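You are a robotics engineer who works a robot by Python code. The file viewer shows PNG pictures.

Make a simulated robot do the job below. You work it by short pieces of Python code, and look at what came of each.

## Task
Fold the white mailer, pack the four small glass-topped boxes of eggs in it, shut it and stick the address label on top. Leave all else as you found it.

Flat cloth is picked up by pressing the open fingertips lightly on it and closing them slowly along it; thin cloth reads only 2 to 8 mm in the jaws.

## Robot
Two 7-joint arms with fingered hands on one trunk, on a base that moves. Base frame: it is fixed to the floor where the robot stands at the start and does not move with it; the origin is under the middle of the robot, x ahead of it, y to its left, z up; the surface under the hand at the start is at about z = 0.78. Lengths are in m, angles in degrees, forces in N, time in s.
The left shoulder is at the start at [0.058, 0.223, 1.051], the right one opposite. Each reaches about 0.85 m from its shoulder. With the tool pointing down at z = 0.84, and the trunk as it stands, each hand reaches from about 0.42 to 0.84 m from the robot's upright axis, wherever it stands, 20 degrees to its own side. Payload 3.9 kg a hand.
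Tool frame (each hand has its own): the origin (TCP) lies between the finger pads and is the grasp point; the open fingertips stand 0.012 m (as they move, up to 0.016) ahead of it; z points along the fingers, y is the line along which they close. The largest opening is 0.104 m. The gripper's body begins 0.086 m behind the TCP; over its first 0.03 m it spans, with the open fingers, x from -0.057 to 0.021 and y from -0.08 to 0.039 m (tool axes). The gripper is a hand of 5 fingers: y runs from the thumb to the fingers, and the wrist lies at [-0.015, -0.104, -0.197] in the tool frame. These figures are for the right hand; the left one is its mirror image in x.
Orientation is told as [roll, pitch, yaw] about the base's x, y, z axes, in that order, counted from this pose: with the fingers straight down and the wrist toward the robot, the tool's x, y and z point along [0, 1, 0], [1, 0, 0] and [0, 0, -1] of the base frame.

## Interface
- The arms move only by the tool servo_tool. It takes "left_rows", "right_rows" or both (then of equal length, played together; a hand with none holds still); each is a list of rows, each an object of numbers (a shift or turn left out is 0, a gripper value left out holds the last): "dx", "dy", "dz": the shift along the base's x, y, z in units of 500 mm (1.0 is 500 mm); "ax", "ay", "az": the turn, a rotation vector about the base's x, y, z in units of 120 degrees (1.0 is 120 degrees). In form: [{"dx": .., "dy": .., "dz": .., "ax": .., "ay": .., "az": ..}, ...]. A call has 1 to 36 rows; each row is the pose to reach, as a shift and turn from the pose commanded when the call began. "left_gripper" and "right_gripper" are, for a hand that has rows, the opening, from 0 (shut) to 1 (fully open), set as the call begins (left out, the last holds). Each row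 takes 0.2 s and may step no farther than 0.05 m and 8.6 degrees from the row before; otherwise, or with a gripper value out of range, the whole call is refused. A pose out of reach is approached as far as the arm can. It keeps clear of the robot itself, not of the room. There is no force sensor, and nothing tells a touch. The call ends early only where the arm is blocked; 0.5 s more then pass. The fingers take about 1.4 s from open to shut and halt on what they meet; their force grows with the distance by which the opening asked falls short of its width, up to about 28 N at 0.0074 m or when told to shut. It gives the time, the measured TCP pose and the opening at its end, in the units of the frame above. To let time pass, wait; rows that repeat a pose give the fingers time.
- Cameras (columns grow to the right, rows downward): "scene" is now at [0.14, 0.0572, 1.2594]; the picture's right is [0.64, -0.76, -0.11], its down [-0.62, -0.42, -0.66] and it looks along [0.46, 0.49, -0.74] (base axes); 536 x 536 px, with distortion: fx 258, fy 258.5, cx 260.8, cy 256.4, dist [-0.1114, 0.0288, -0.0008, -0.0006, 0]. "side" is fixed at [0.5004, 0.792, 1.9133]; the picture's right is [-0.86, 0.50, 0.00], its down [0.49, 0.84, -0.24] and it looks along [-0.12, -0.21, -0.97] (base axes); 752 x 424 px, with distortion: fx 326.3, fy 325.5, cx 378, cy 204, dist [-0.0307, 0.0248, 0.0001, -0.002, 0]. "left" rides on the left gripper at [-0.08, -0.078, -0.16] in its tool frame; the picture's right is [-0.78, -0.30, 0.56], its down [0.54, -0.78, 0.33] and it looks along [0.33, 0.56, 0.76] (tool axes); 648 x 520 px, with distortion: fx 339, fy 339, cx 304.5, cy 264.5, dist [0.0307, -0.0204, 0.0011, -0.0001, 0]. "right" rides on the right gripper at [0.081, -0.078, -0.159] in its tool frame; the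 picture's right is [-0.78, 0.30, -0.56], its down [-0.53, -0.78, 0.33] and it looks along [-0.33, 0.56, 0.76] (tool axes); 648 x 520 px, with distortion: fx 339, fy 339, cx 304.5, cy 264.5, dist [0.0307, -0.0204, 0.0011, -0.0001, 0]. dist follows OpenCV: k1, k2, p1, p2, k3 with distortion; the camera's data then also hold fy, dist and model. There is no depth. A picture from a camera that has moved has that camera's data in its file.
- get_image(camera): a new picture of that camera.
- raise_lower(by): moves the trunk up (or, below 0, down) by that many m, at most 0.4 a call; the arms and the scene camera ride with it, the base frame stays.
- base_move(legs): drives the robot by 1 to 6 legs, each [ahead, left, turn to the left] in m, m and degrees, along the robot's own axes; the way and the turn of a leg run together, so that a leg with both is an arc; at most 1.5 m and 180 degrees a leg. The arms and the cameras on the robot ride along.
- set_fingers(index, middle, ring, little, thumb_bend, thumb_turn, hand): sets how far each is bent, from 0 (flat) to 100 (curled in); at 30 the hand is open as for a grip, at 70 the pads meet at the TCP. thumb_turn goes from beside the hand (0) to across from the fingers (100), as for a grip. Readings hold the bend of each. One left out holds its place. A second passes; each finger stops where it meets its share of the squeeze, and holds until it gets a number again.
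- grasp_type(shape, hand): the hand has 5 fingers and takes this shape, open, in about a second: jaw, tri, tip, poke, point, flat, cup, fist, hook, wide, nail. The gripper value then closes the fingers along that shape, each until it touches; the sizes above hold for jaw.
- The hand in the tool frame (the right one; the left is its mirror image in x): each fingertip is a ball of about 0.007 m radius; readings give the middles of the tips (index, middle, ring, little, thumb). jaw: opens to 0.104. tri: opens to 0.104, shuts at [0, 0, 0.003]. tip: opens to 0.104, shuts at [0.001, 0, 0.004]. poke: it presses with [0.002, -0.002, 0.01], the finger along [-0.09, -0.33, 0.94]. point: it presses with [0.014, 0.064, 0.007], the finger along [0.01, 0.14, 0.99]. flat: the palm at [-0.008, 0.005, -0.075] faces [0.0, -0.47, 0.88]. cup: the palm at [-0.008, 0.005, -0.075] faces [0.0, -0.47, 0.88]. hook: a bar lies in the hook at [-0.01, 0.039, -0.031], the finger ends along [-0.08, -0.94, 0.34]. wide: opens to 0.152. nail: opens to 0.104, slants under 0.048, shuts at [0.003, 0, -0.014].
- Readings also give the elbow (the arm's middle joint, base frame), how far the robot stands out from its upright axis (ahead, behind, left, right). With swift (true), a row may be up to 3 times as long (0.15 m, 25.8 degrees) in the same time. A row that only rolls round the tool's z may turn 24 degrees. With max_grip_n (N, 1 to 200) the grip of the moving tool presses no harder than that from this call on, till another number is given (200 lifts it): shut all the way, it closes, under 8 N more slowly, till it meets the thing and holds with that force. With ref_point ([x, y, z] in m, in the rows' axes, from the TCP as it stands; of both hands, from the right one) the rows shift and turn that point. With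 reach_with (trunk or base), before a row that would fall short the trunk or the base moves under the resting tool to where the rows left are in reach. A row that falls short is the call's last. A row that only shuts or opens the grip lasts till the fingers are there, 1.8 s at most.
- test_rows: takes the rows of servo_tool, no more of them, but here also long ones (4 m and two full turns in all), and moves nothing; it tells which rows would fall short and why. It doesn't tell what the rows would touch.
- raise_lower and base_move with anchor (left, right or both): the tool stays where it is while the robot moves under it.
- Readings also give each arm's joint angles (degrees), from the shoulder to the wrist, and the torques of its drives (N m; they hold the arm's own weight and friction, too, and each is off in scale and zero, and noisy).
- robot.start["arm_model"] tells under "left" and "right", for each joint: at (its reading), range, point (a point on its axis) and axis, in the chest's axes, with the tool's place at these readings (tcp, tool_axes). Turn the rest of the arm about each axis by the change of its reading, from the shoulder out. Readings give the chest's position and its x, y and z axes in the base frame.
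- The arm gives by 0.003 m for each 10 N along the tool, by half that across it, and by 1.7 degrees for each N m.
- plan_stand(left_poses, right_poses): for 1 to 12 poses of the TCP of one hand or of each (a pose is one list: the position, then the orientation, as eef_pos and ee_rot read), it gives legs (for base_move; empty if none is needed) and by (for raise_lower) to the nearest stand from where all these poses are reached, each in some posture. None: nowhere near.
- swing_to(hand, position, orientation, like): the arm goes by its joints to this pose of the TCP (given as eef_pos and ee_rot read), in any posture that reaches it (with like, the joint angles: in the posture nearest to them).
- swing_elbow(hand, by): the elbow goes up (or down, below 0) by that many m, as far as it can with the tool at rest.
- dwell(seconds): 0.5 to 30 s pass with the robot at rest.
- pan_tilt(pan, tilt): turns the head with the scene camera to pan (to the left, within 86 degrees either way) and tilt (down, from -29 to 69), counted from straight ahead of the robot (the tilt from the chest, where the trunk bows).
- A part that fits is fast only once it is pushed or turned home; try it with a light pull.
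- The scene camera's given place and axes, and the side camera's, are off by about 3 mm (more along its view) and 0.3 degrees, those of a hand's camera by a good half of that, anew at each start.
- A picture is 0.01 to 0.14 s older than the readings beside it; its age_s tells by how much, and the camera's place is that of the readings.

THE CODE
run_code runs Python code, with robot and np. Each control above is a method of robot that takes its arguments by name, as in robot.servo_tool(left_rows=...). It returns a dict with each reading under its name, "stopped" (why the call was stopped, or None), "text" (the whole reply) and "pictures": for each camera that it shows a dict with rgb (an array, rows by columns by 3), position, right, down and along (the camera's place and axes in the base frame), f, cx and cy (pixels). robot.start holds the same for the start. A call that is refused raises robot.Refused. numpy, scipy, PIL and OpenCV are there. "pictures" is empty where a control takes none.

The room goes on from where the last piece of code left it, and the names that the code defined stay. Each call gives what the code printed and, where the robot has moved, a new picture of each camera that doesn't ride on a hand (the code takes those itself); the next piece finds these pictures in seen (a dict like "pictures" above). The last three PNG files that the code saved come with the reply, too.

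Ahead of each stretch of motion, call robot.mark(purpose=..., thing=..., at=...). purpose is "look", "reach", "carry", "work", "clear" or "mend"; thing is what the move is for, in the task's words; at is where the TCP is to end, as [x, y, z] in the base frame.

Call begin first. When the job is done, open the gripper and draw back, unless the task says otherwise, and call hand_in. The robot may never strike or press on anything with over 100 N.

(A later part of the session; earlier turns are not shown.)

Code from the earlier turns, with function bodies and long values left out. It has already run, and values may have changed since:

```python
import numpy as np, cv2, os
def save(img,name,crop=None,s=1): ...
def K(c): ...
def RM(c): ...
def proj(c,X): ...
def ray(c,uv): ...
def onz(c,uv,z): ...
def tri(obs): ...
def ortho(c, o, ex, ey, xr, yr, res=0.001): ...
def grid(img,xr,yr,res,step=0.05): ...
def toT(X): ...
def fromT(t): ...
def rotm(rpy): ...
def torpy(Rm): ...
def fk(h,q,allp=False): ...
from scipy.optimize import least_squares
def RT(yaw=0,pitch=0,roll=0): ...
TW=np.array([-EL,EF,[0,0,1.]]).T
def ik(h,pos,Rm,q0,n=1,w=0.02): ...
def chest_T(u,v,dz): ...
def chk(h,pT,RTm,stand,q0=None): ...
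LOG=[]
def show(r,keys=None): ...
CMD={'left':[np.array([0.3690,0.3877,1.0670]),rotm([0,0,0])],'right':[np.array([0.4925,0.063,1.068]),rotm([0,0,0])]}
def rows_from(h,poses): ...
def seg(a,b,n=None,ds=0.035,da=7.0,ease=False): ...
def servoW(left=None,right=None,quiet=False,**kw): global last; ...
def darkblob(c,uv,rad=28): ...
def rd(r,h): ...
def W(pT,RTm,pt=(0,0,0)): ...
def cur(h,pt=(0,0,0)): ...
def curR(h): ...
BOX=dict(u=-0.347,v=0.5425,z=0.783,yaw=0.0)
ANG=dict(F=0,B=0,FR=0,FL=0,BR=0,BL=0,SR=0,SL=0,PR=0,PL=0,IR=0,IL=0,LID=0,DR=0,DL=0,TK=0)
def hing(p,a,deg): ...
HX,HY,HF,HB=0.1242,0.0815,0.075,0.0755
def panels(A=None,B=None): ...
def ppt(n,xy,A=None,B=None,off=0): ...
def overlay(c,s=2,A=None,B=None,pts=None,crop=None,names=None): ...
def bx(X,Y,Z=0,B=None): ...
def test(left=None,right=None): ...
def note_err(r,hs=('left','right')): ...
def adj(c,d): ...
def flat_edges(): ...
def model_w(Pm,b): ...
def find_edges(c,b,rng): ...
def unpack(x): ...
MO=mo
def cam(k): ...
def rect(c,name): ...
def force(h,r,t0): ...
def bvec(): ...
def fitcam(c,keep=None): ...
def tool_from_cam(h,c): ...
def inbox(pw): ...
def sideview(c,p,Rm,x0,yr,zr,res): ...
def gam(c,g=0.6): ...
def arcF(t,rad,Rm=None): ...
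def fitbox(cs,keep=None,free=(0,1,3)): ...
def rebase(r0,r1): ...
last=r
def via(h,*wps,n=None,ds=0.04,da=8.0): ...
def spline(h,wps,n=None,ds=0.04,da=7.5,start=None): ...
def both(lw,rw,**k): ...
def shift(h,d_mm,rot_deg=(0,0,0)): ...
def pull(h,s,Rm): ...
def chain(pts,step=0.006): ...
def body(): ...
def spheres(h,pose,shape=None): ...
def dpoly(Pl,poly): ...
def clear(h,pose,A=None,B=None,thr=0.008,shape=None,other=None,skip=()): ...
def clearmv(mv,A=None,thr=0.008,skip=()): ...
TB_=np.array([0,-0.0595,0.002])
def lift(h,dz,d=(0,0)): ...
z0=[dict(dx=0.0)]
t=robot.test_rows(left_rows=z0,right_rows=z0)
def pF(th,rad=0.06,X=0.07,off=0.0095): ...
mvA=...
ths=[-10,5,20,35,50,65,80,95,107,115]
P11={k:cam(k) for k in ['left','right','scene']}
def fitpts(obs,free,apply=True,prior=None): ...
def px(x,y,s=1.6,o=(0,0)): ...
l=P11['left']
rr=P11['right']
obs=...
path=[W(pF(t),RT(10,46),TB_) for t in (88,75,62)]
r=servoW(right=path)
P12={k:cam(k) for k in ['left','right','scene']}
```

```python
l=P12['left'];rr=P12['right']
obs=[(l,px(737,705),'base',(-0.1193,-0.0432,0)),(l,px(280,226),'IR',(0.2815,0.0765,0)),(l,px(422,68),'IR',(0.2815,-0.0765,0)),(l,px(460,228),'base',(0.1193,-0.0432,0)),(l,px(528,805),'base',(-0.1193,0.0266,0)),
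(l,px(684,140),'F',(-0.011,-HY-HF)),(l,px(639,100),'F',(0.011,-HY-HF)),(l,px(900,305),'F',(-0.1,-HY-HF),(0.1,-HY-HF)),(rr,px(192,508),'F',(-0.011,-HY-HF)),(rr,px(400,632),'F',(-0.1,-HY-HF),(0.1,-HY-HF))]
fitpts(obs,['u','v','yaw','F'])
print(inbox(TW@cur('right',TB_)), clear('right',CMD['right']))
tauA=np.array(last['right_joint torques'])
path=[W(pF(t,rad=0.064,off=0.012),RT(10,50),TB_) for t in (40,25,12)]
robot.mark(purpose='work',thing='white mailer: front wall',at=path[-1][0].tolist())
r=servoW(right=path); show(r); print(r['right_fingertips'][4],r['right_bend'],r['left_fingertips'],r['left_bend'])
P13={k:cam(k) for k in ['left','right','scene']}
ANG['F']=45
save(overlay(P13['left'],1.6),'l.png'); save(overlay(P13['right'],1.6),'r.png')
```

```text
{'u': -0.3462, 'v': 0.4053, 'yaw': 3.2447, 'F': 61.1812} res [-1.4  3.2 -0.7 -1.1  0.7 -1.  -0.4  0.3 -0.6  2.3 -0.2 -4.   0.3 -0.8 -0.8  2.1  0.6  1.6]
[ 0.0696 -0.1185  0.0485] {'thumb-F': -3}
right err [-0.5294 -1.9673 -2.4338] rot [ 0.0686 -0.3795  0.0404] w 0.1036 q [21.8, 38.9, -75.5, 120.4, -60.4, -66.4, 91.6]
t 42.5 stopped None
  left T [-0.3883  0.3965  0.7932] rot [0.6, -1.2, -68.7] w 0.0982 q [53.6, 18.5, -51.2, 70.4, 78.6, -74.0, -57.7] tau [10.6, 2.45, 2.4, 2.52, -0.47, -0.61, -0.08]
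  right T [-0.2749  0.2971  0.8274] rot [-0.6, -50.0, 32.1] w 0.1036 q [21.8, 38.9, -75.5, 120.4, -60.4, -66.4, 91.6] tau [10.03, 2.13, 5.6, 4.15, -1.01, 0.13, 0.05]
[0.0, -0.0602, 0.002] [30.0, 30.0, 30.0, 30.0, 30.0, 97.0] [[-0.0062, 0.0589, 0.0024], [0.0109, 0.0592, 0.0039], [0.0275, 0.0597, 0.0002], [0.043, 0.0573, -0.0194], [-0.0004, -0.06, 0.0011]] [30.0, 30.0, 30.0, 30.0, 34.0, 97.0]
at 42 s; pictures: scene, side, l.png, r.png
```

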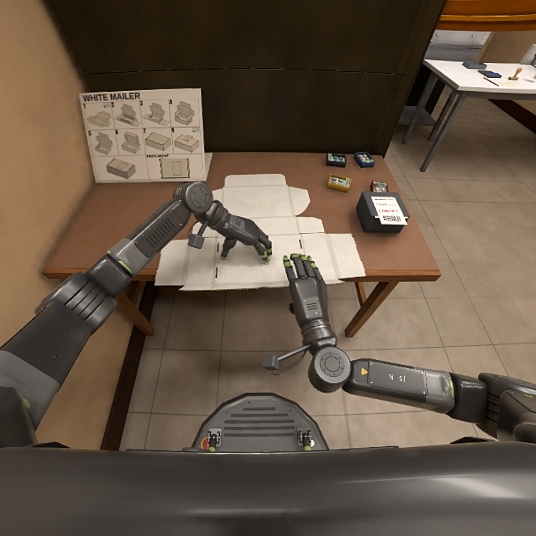

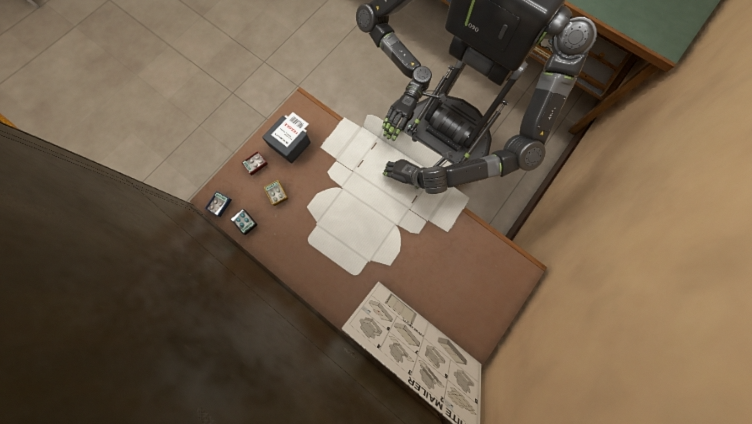

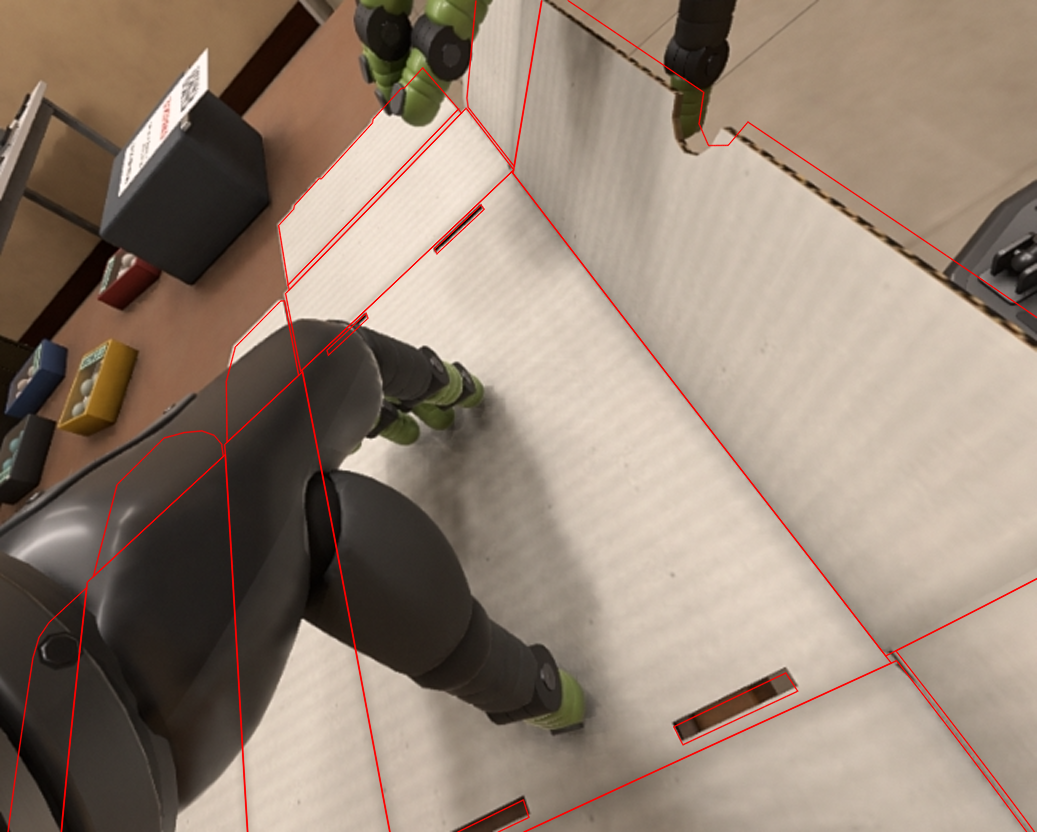

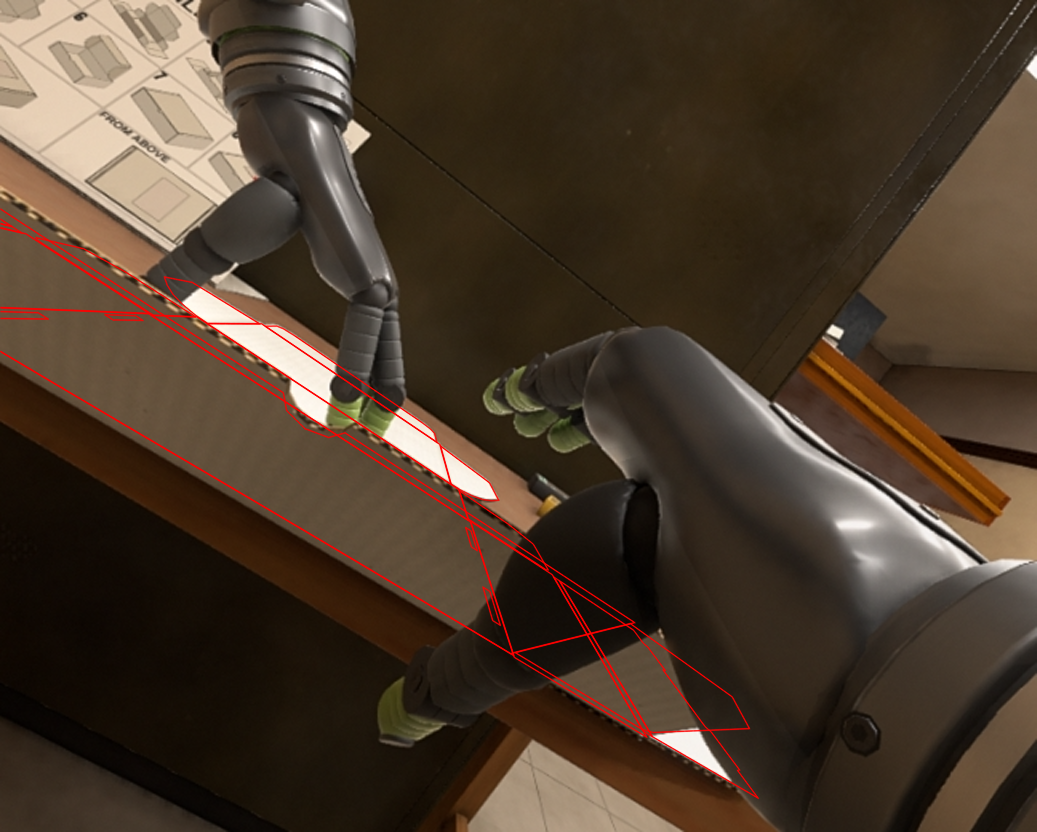

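```python
l=P13['left'];rr=P13['right']
obs=[(l,px(737,705),'base',(-0.1193,-0.0432,0)),(l,px(280,226),'IR',(0.2815,0.0765,0)),(l,px(460,228),'base',(0.1193,-0.0432,0)),(l,px(528,805),'base',(-0.1193,0.0266,0)),
(l,px(727,130),'F',(-0.011,-HY-HF)),(l,px(900,250),'F',(-0.1,-HY-HF),(0.1,-HY-HF)),(rr,px(288,378),'F',(-0.011,-HY-HF)),(rr,px(420,462),'F',(-0.1,-HY-HF),(0.1,-HY-HF))]
fitpts(obs,['u','v','yaw','F'])
yw=BOX['yaw']
lw=[lift('left',0.010),W(bx(-0.045,0.03,0.018),RT(-90+yw,-1)),W(bx(-0.045,0.036,0.0055),RT(-90+yw,-1))]
lp=seg(CMD['left'],lw[0],1)+seg(lw[0],lw[1],2)+seg(lw[1],lw[2],2)
rp=seg(CMD['right'],W(pF(40,0.064,0.055),RT(yw,55),TB_),5)
ths=[55,70,85,100,113,126,138,147,150]
path=[W(pF(t,0.065,0.055),RT(yw-4*(t-50)/100,55-23*(t-50)/100),TB_) for t in ths]
c0=dict(CMD); CMD['left']=list(lw[2]); clearmv(dict(right=path),A=[dict(ANG,F=t) for t in ths],thr=0.002,skip=('base','table')); CMD.update(c0)
test(right=rp+path)
```

```text
{'u': -0.3462, 'v': 0.4052, 'yaw': 3.2599, 'F': 50.7251} res [-2.6  2.5 -1.1 -0.6 -1.   0.7 -1.3  1.9  1.3 -3.8 -2.2  2.8 -1.3  0.8]
0 right {'thumb-F': -1}
1 right {'thumb-F': -1}
2 right {'thumb-F': 0}
3 right {'thumb-F': 0}
4 right {'thumb-F': -1}
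5 right {'thumb-F': 0}
6 right {'thumb-F': 0}
7 right {'thumb-F': -1}
8 right {'thumb-F': -1}
every row is in reach
right fingertips at the last pose, as now bent (base frame): [[0.335, 0.451, 0.882], [0.342, 0.436, 0.881], [0.347, 0.419, 0.885], [0.34, 0.401, 0.899], [0.243, 0.409, 0.819]]
at 42 s; pictures: scene, side
```

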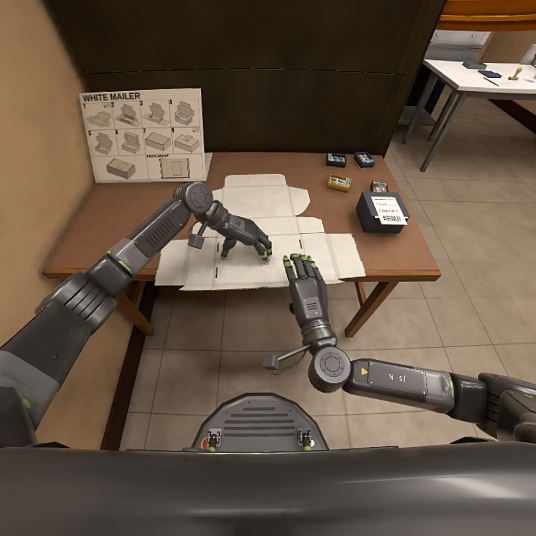

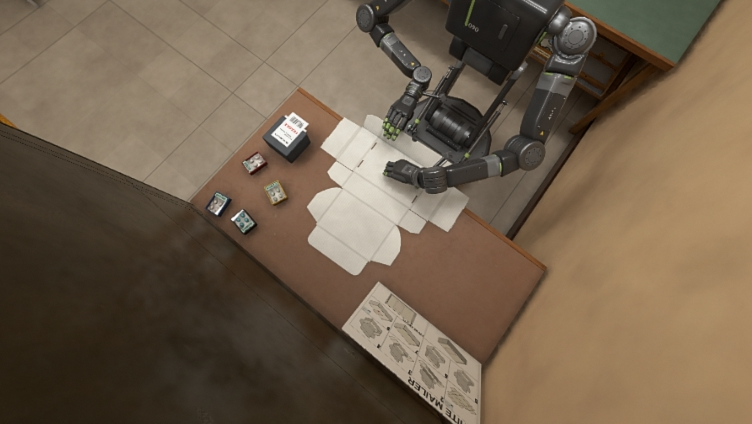

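```python
robot.mark(purpose='work',thing='white mailer: front wall',at=path[-1][0].tolist())
r=servoW(left=lp+[lp[-1]]*len(path),right=rp+path); show(r); print(r['right_fingertips'][4],r['right_bend'],r['left_fingertips'],r['left_bend'])
P14={k:cam(k) for k in ['left','right','scene']}
ANG['F']=147
save(overlay(P14['left'],1.6),'l.png'); save(overlay(P14['right'],1.6),'r.png')
```

```text
left err [3.3256 1.9445 6.4   ] rot [ 0.7904 -1.5573  0.0377] w 0.0978 q [58.2, 13.4, -50.3, 56.9, 78.2, -73.0, -61.8]
right err [-2.8277 -5.2502  2.6465] rot [-0.6007 -0.0802  0.4876] w 0.1019 q [38.6, 23.3, -61.1, 108.1, -19.3, -74.4, 68.2]
t 45.8 stopped None
  left T [-0.3898  0.4405  0.7933] rot [0.7, -0.6, -65.1] w 0.0978 q [58.2, 13.4, -50.3, 56.9, 78.2, -73.0, -61.8] tau [10.55, 1.28, 1.5, 2.66, -0.57, -0.89, 0.02]
  right T [-0.2917  0.4226  0.858 ] rot [-0.1, -31.4, 21.4] w 0.1019 q [38.6, 23.3, -61.1, 108.1, -19.3, -74.4, 68.2] tau [17.27, 1.16, 6.57, 1.9, -0.72, 0.37, 0.01]
[-0.001, -0.0609, 0.001] [30.0, 30.0, 30.0, 30.0, 24.0, 98.0] [[-0.0062, 0.0589, 0.0024], [0.0121, 0.0602, 0.0037], [0.0275, 0.0597, 0.0002], [0.043, 0.0573, -0.0194], [-0.0004, -0.06, 0.0011]] [30.0, 29.0, 30.0, 30.0, 35.0, 97.0]
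at 47 s; pictures: scene, side, l.png, r.png
```

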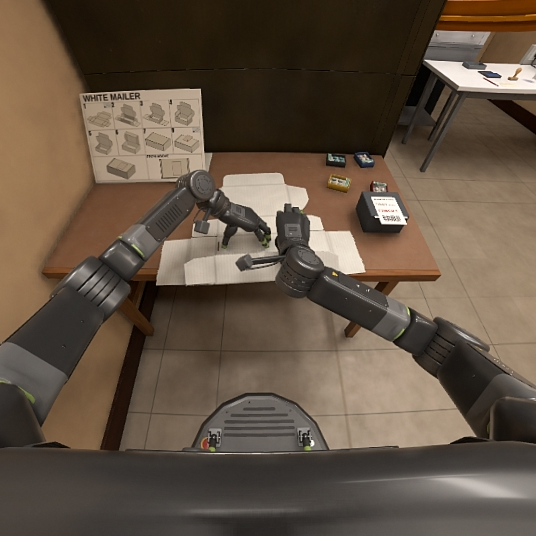

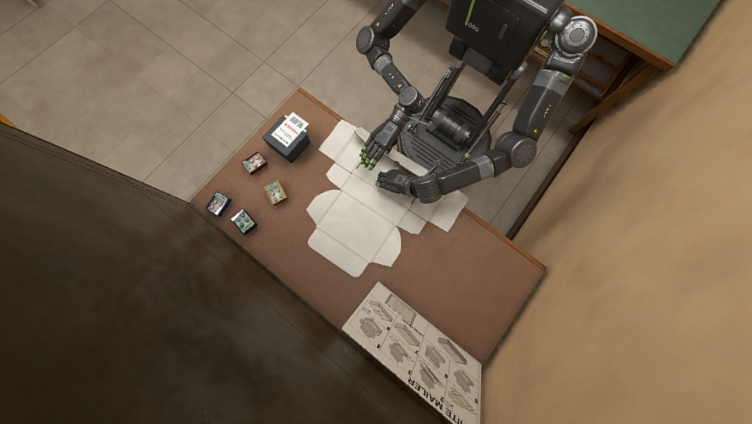

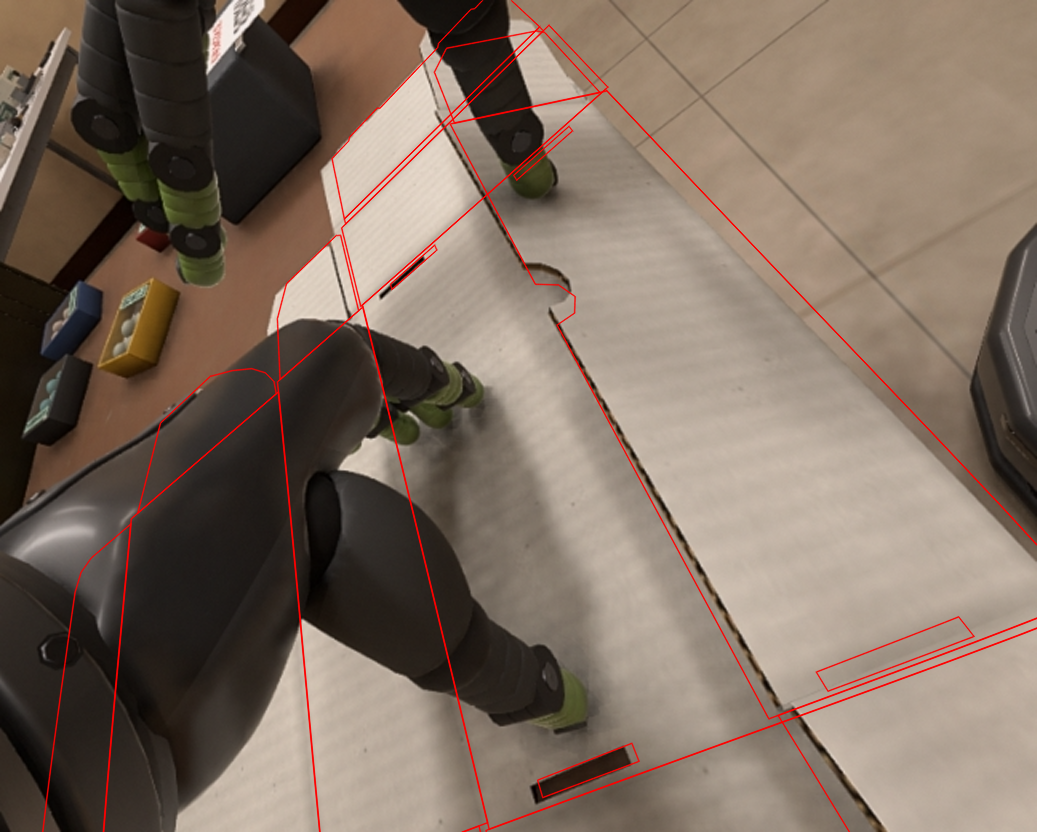

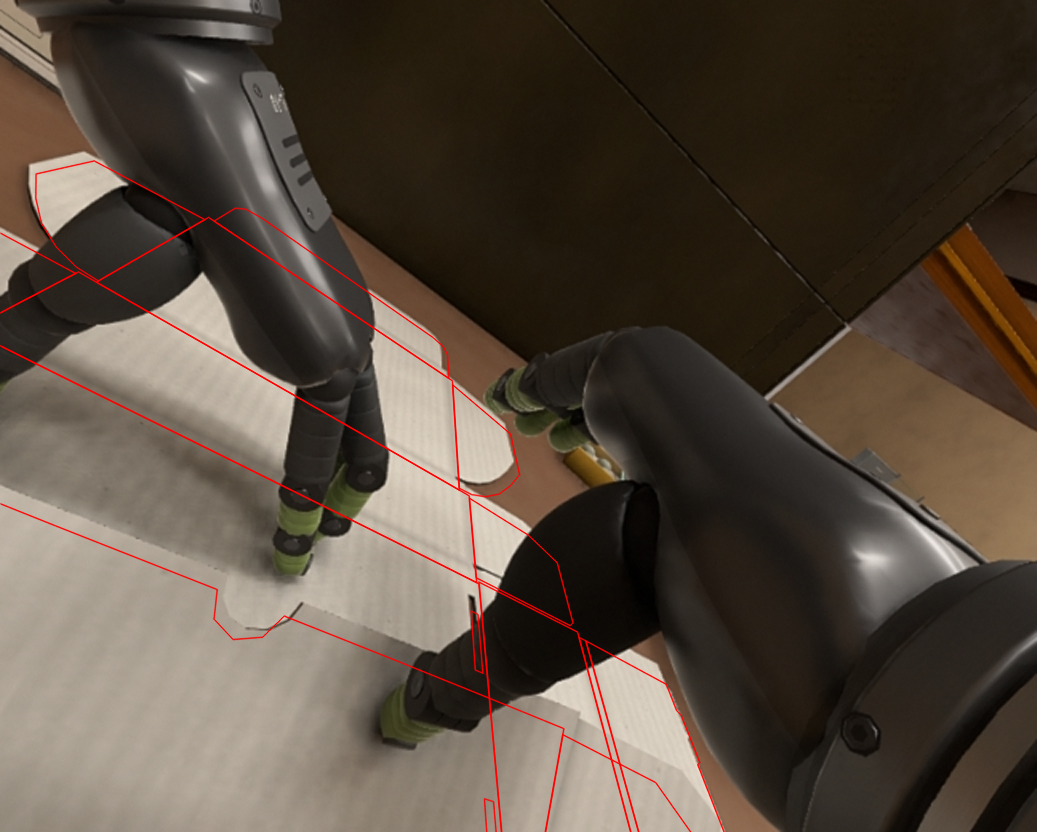

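```python
l=P14['left'];rr=P14['right']
obs=[(l,px(582,774),'base',(-0.1193,0.0432,0)),(l,px(322,173),'IR',(0.2815,0.0765,0)),(l,px(331,246),'SR',(0.2017,0.0835,0)),(l,px(381,296),'base',(0.1193,0.0598,0)),
(l,px(551,313),'F',(-0.011,-HY-HF)),(l,px(525,264),'F',(0.011,-HY-HF)),(l,px(782,708),'F',(-0.1225,-HY-HF)),(l,px(800,314),'F',(-0.1,-HY,-0.002),(0.1,-HY,-0.002)),(rr,px(226,571),'F',(-0.011,-HY-HF,-0.002)),(rr,px(303,603),'F',(0.011,-HY-HF,-0.002))]
fitpts(obs,['u','v','yaw','F'])
r=robot.dwell(seconds=6); LOG.append(r); last=r; show(r); print(r['right_fingertips'][4],r['right_bend'])
P15={k:cam(k) for k in ['left','right']}
for k,(x0,y0,x1,y1) in [('left',(300,100,420,220)),('right',(120,330,240,450))]:
    a=cv2.cvtColor(P14[k]['rgb'],cv2.COLOR_RGB2GRAY)[y0:y1,x0:x1].astype(np.float32); b=cv2.cvtColor(P15[k]['rgb'],cv2.COLOR_RGB2GRAY)[y0:y1,x0:x1].astype(np.float32)
    print(k,cv2.phaseCorrelate(a,b))
save(np.hstack([P14['left']['rgb'][60:300,260:460],P15['left']['rgb'][60:300,260:460]]),'l.png',None,3)
```

```text
{'u': -0.3466, 'v': 0.4102, 'yaw': 4.8513, 'F': 140.0266} res [ 0.4  2.5 -1.1 -0.5 -0.6 -3.1 -0.2  1.1 -1.8 -1.8 -1.6  1.3 -0.1  1.  -1.8  1.1  2.4  0.2  0.5]
t 54.9 stopped None
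  left T [-0.3902  0.4407  0.7934] rot [0.7, -0.6, -65.1] w 0.0979 q [58.2, 13.5, -50.3, 57.0, 78.2, -73.0, -61.7] tau [10.6, 0.68, 1.22, 2.59, -0.46, -0.76, -0.04]
  right T [-0.2908  0.4233  0.8558] rot [-0.1, -31.4, 21.6] w 0.0947 q [38.5, 23.5, -61.2, 108.0, -19.5, -74.2, 68.3] tau [18.11, 0.12, 7.03, 1.7, -0.92, 0.62, 0.22]
[0.0003, -0.0588, 0.001] [30.0, 30.0, 30.0, 30.0, 38.0, 97.0]
left ((-2.9803569756780774, 2.6932625096581404), 0.6486670647727119)
right ((-0.7538873890945368, 0.21584088536919666), 0.6221893801954057)
at 56 s; pictures: scene, side, l.png
```

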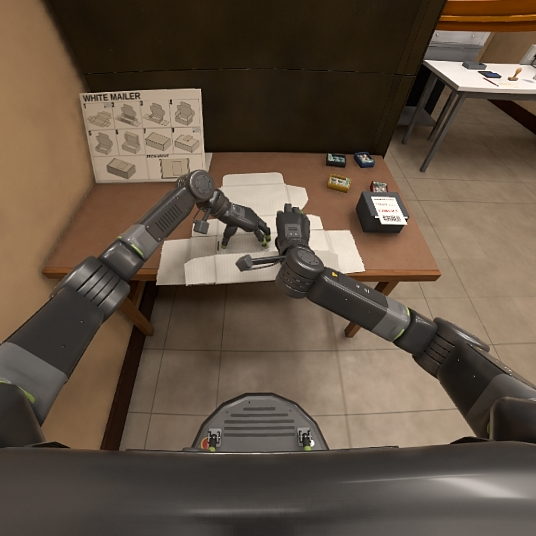

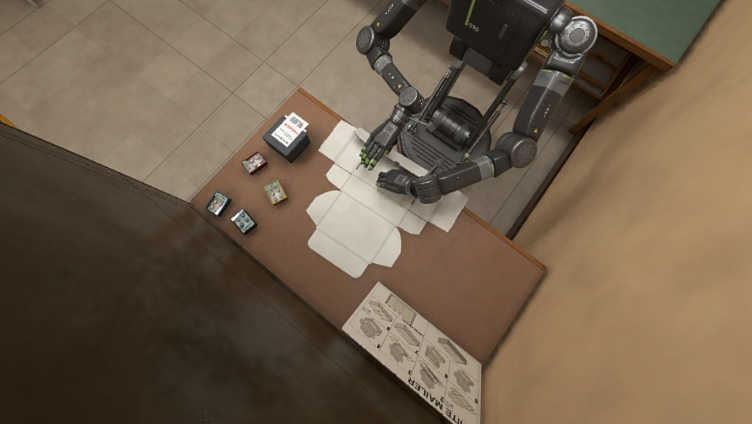

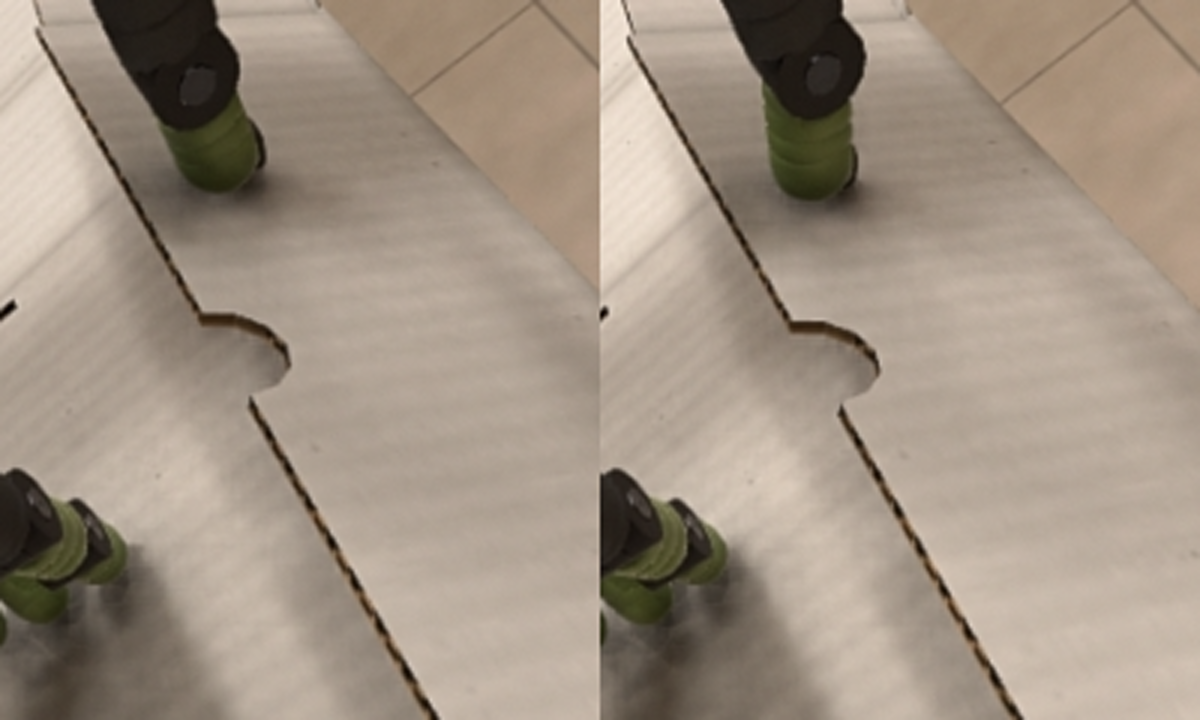

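```python
BOX['v']+=0.0015
path=[W(pF(t,0.066,0.055,off=o),RT(yw-2,p),TB_) for t,o,p in ((125,0.0095,35),(108,0.0095,37),(92,0.011,39),(78,0.014,40))]
robot.mark(purpose='clear',thing='white mailer: front wall',at=path[-1][0].tolist())
r=servoW(right=path); show(r); print(r['right_fingertips'][4],r['right_bend'],r['left_fingertips'],r['left_bend'])
P16={k:cam(k) for k in ['left','right','scene']}
ANG['F']=85
save(overlay(P16['left'],1.6),'l.png'); save(overlay(P16['right'],1.6),'r.png')
```

```text
right err [-1.1654 -2.6526 -1.6249] rot [ 0.3062 -0.2209  0.4467] w 0.0987 q [30.5, 29.0, -65.7, 123.5, -34.8, -78.5, 71.2]
t 57.6 stopped None
  left T [-0.3902  0.4412  0.7927] rot [0.6, -0.7, -65.3] w 0.0975 q [58.3, 13.6, -50.2, 57.2, 78.3, -73.2, -61.7] tau [10.59, 0.73, 1.31, 2.45, -0.59, -0.53, -0.06]
  right T [-0.2847  0.3495  0.8812] rot [-0.3, -40.3, 23.5] w 0.0987 q [30.5, 29.0, -65.7, 123.5, -34.8, -78.5, 71.2] tau [13.78, 0.69, 6.04, 3.89, -1.01, 0.38, 0.04]
[-0.0004, -0.0599, 0.0011] [30.0, 30.0, 30.0, 30.0, 33.0, 97.0] [[-0.0062, 0.0589, 0.0024], [0.0117, 0.0583, 0.0039], [0.0275, 0.0597, 0.0002], [0.043, 0.0573, -0.0194], [-0.0011, -0.06, 0.0009]] [30.0, 30.0, 30.0, 30.0, 35.0, 97.0]
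at 59 s; pictures: scene, side, l.png, r.png
```

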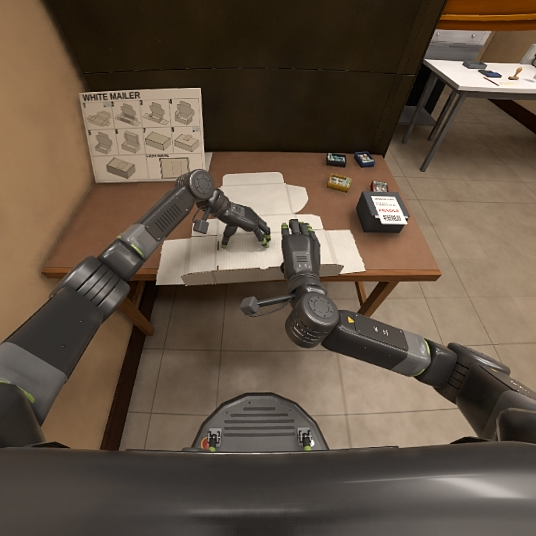

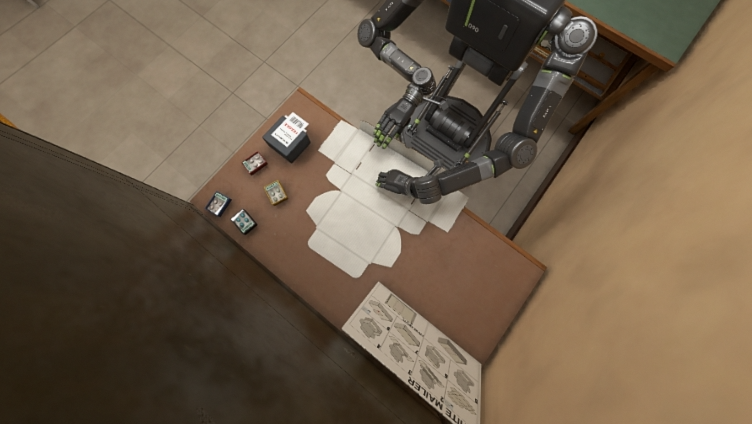

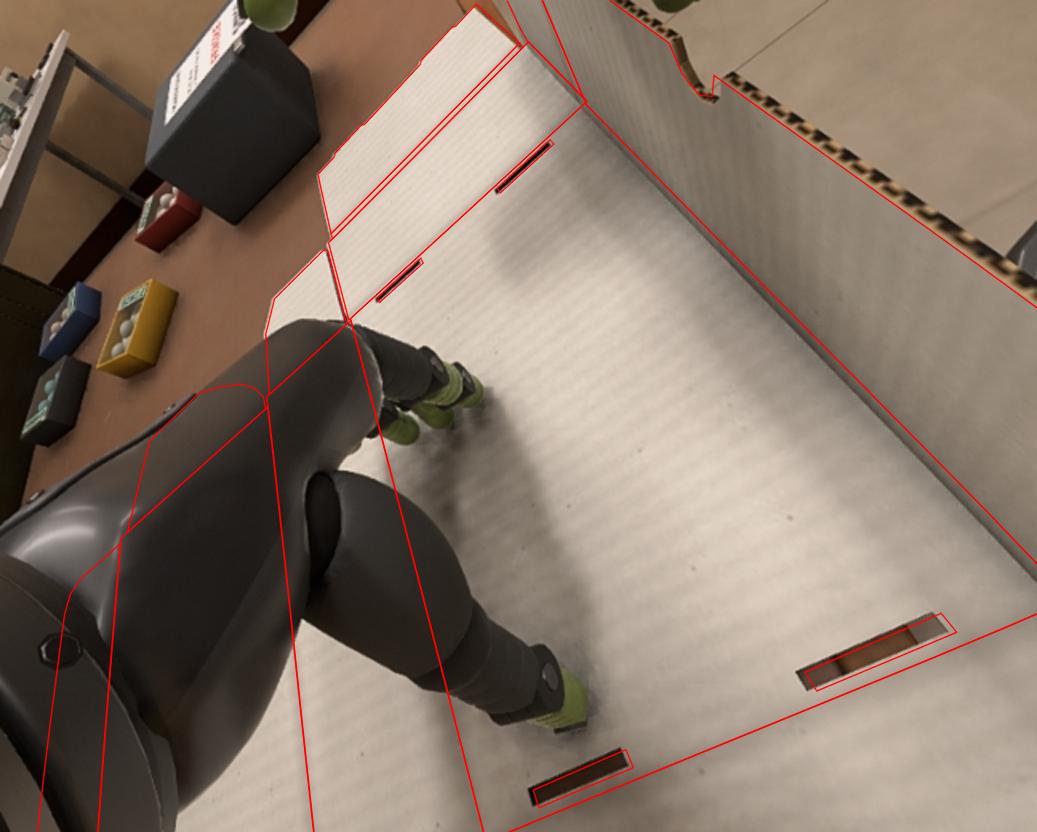

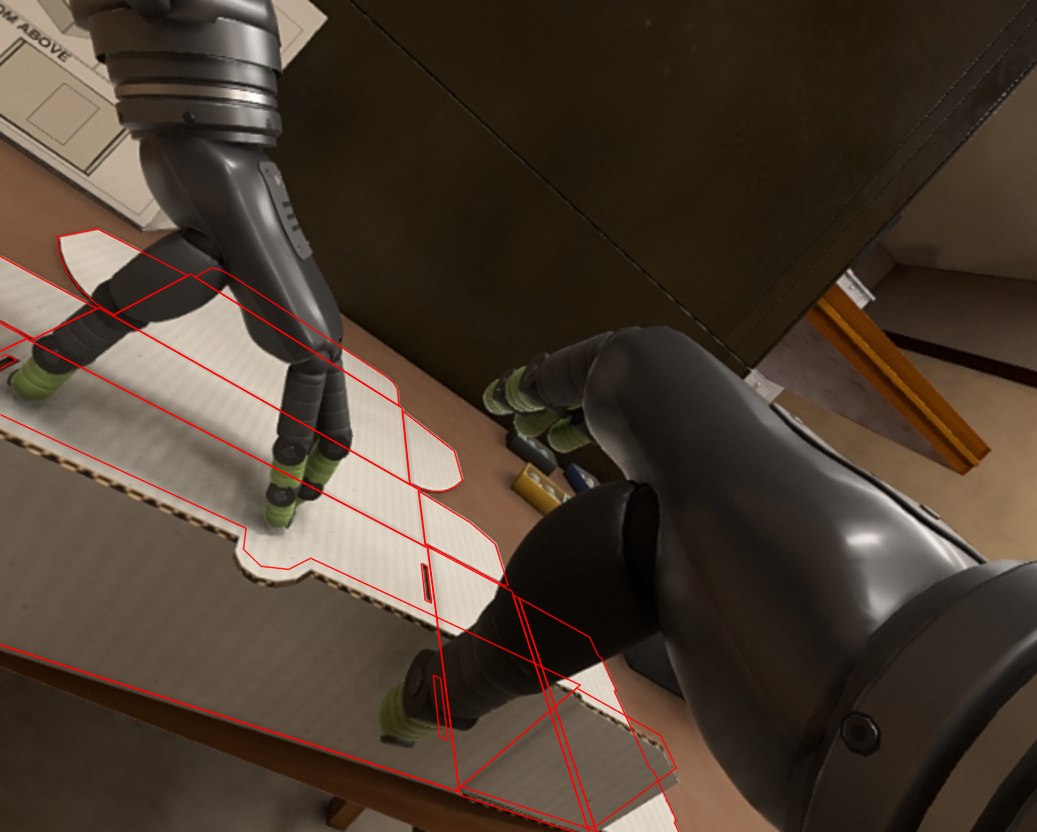

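```python
l=P16['left'];rr=P16['right']
obs=[(l,px(579,776),'base',(-0.1193,0.0432,0)),(l,px(873,651),'base',(-0.1193,-0.0432,0)),(l,px(317,175),'IR',(0.2815,0.0765,0)),(l,px(474,7),'IR',(0.2815,-0.0765,0)),(l,px(399,281),'base',(0.1193,0.0432,0)),(l,px(524,167),'base',(0.1193,-0.0432,0)),
(l,px(728,76),'F',(-0.011,-HY-HF)),(l,px(676,36),'F',(0.011,-HY-HF)),(l,px(950,228),'F',(-0.1,-HY-HF),(0.1,-HY-HF)),(rr,px(238,538),'F',(-0.011,-HY-HF)),(rr,px(311,572),'F',(0.011,-HY-HF)),(rr,px(100,472),'F',(-0.1,-HY-HF),(0.1,-HY-HF))]
fitpts(obs,['u','v','yaw','F'])
print(clear('right',CMD['right'],thr=0.02))
save(gam(P16['right']),'r.png',(160,380,340,520),5)
save(overlay(P16['scene'],5,crop=(140,160,380,330)),'s.png')
for rr_ in LOG[-8:]: print(rr_['t'],rr_['right_joint torques'],rr_['right_grip_width'])
```

```text
{'u': -0.3464, 'v': 0.4125, 'yaw': 4.8324, 'F': 83.1157} res [-0.6  1.8 -0.3  1.5 -0.1 -0.3  0.5 -1.5 -0.4 -0.1 -0.7  0.1 -0.9 -4.7  0.  -1.5 -1.7  1.4 -2.9  0.8 -3.6  1.1]
{'thumb-F': 11}
30.8 [15.83, 3.64, 6.11, 1.68, 0.41, -0.18, -0.1] 0.1039
34.2 [8.54, 2.07, 4.59, 3.83, -0.89, -0.2, -0.01] 0.1037
36.7 [18.59, 1.12, 9.14, 3.65, -1.44, 0.5, 0.1] 0.0985
39.8 [13.98, 1.9, 6.64, 3.78, -1.02, 0.19, -0.04] 0.0954
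42.5 [10.03, 2.13, 5.6, 4.15, -1.01, 0.13, 0.05] 0.1036
45.8 [17.27, 1.16, 6.57, 1.9, -0.72, 0.37, 0.01] 0.1019
54.9 [18.11, 0.12, 7.03, 1.7, -0.92, 0.62, 0.22] 0.0947
57.6 [13.78, 0.69, 6.04, 3.89, -1.01, 0.38, 0.04] 0.0987
at 59 s; pictures: r.png, s.png
```

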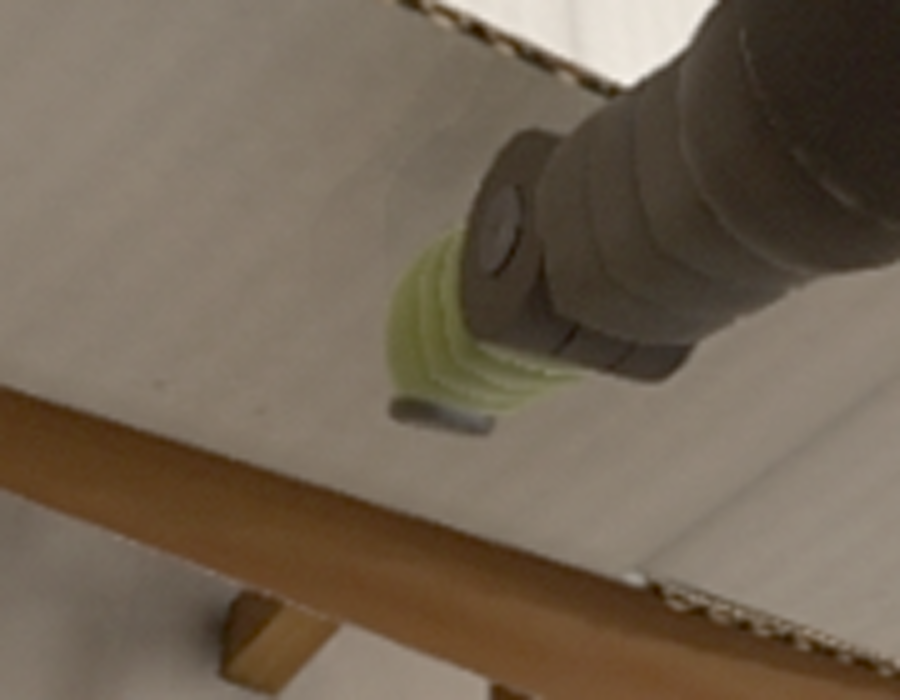

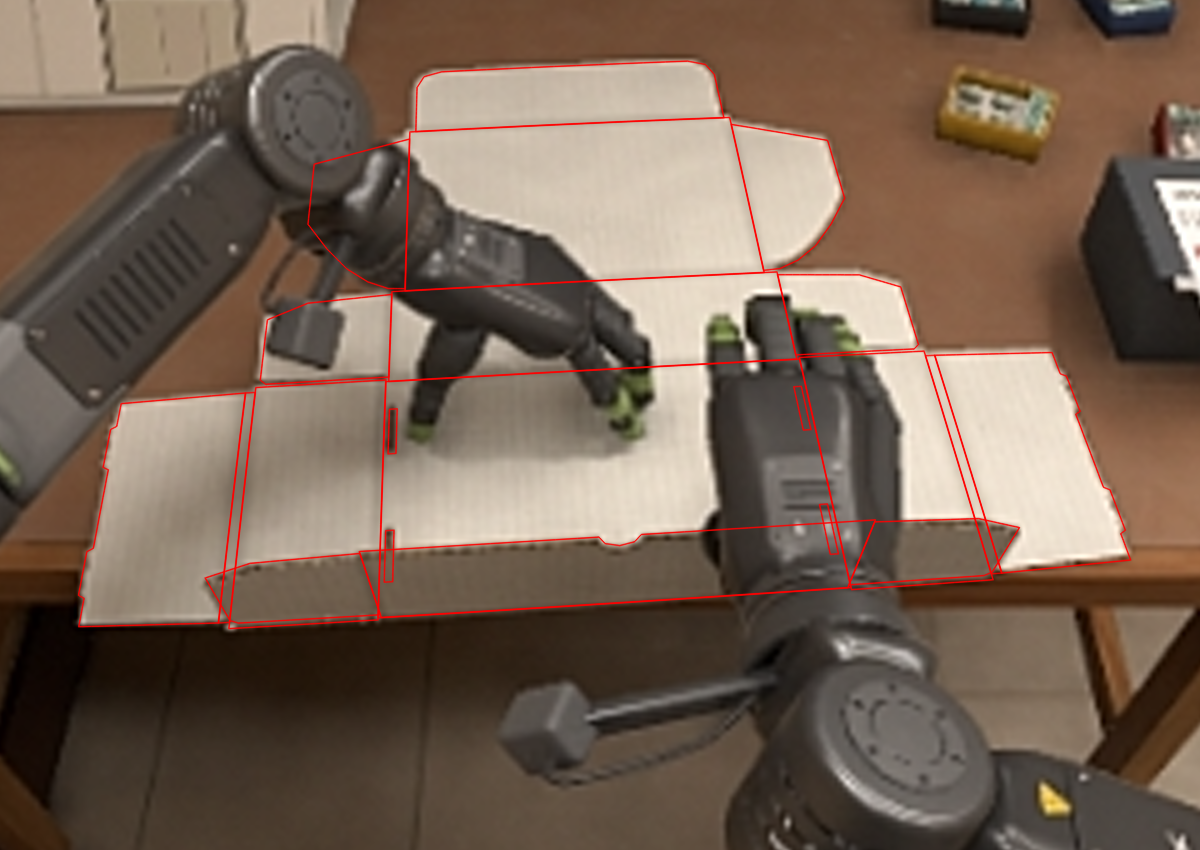

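```python
def RB(yaw=0,pitch=0,roll=0): return RT(yaw+BOX['yaw'],pitch,roll)
def earpt(n,A,r,hgt,off):
    s=1 if n[1]=='R' else -1; k=-1 if n[0]=='F' else 1
    return ppt(n,(s*(0.1225+r),k*(HY+hgt)),A,off=-off)
st_=[(83,-14),(84,5),(87,25),(88,45),(87,65),(84,85),(81,103),(79,119),(77,131),(76,138)]
As=[dict(ANG,F=f,FR=e) for f,e in st_]
ear=[W(earpt('FR',A,0.058,0.03,0.0105),RB(-3,36-21*i/9,30*i/9),TB_) for i,A in enumerate(As)]
pre=spline('right',[W(bx(0.12,-0.118,0.045),RB(-3,38),TB_),ear[0]])
clearmv(dict(right=pre),thr=0.006)
clearmv(dict(right=ear[1:]),A=As[1:],thr=0.006,skip=('base','table'))
test(right=pre+ear[1:])
print([np.round(inbox(p+Rm@TB_),3) for p,Rm in ear])
```

```text
0 right {'thumb-FR': 1}
1 right {'thumb-FR': 1}
2 right {'thumb-FR': 0}
3 right {'thumb-FR': 1}
4 right {'thumb-FR': 1}
5 right {'thumb-FR': 0}
6 right {'thumb-FR': 1}
7 right {'thumb-FR': 1}
8 right {'thumb-FR': 0}
every row is in reach
right fingertips at the last pose, as now bent (base frame): [[0.355, 0.429, 0.852], [0.363, 0.417, 0.843], [0.372, 0.402, 0.839], [0.376, 0.38, 0.847], [0.253, 0.377, 0.82]]
[array([ 0.176, -0.109,  0.027]), array([ 0.181, -0.09 ,  0.029]), array([ 0.18 , -0.068,  0.031]), array([ 0.171, -0.049,  0.031]), array([ 0.157, -0.035,  0.032]), array([ 0.138, -0.028,  0.036]), array([ 0.12 , -0.028,  0.039]), array([ 0.104, -0.032,  0.04 ]), array([ 0.092, -0.039,  0.041]), array([ 0.086, -0.044,  0.04 ])]
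at 61 s; pictures: scene, side
```

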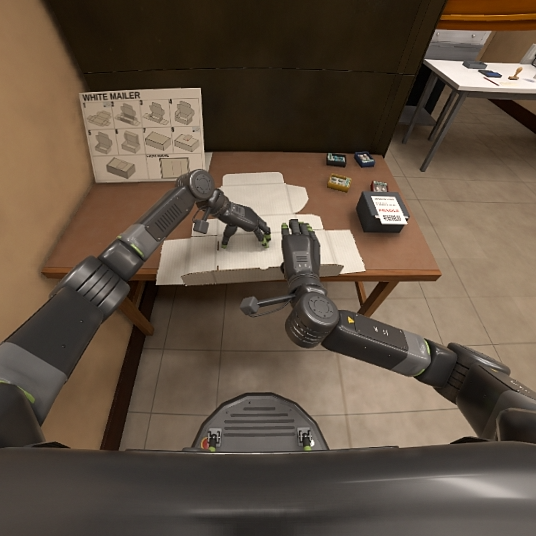

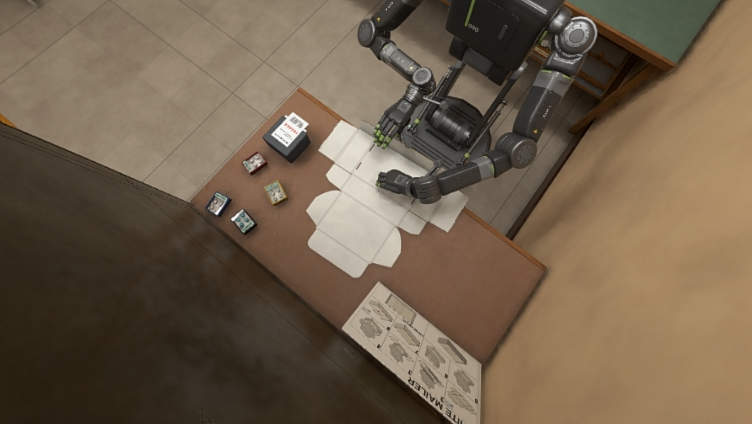

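```python
robot.mark(purpose='work',thing='white mailer: right front ear',at=ear[-1][0].tolist())
r=servoW(right=pre+ear[1:]); print(r['right_fingertips'][4],r['right_bend'])
P17={k:cam(k) for k in ['left','right','scene']}
ANG.update(F=76,FR=138)
save(overlay(P17['left'],1.6),'l.png'); save(overlay(P17['right'],1.6),'r.png')
```

```text
right err [-1.3766 -1.1204 -3.0582] rot [ 0.1033 -0.0931  0.2417] w 0.0997 q [46.6, 43.0, -63.6, 102.3, 22.9, -36.8, 74.7]
[0.0011, -0.0601, 0.0013] [30.0, 30.0, 30.0, 30.0, 3.0, 98.0]
at 66 s; pictures: scene, side, l.png, r.png
```

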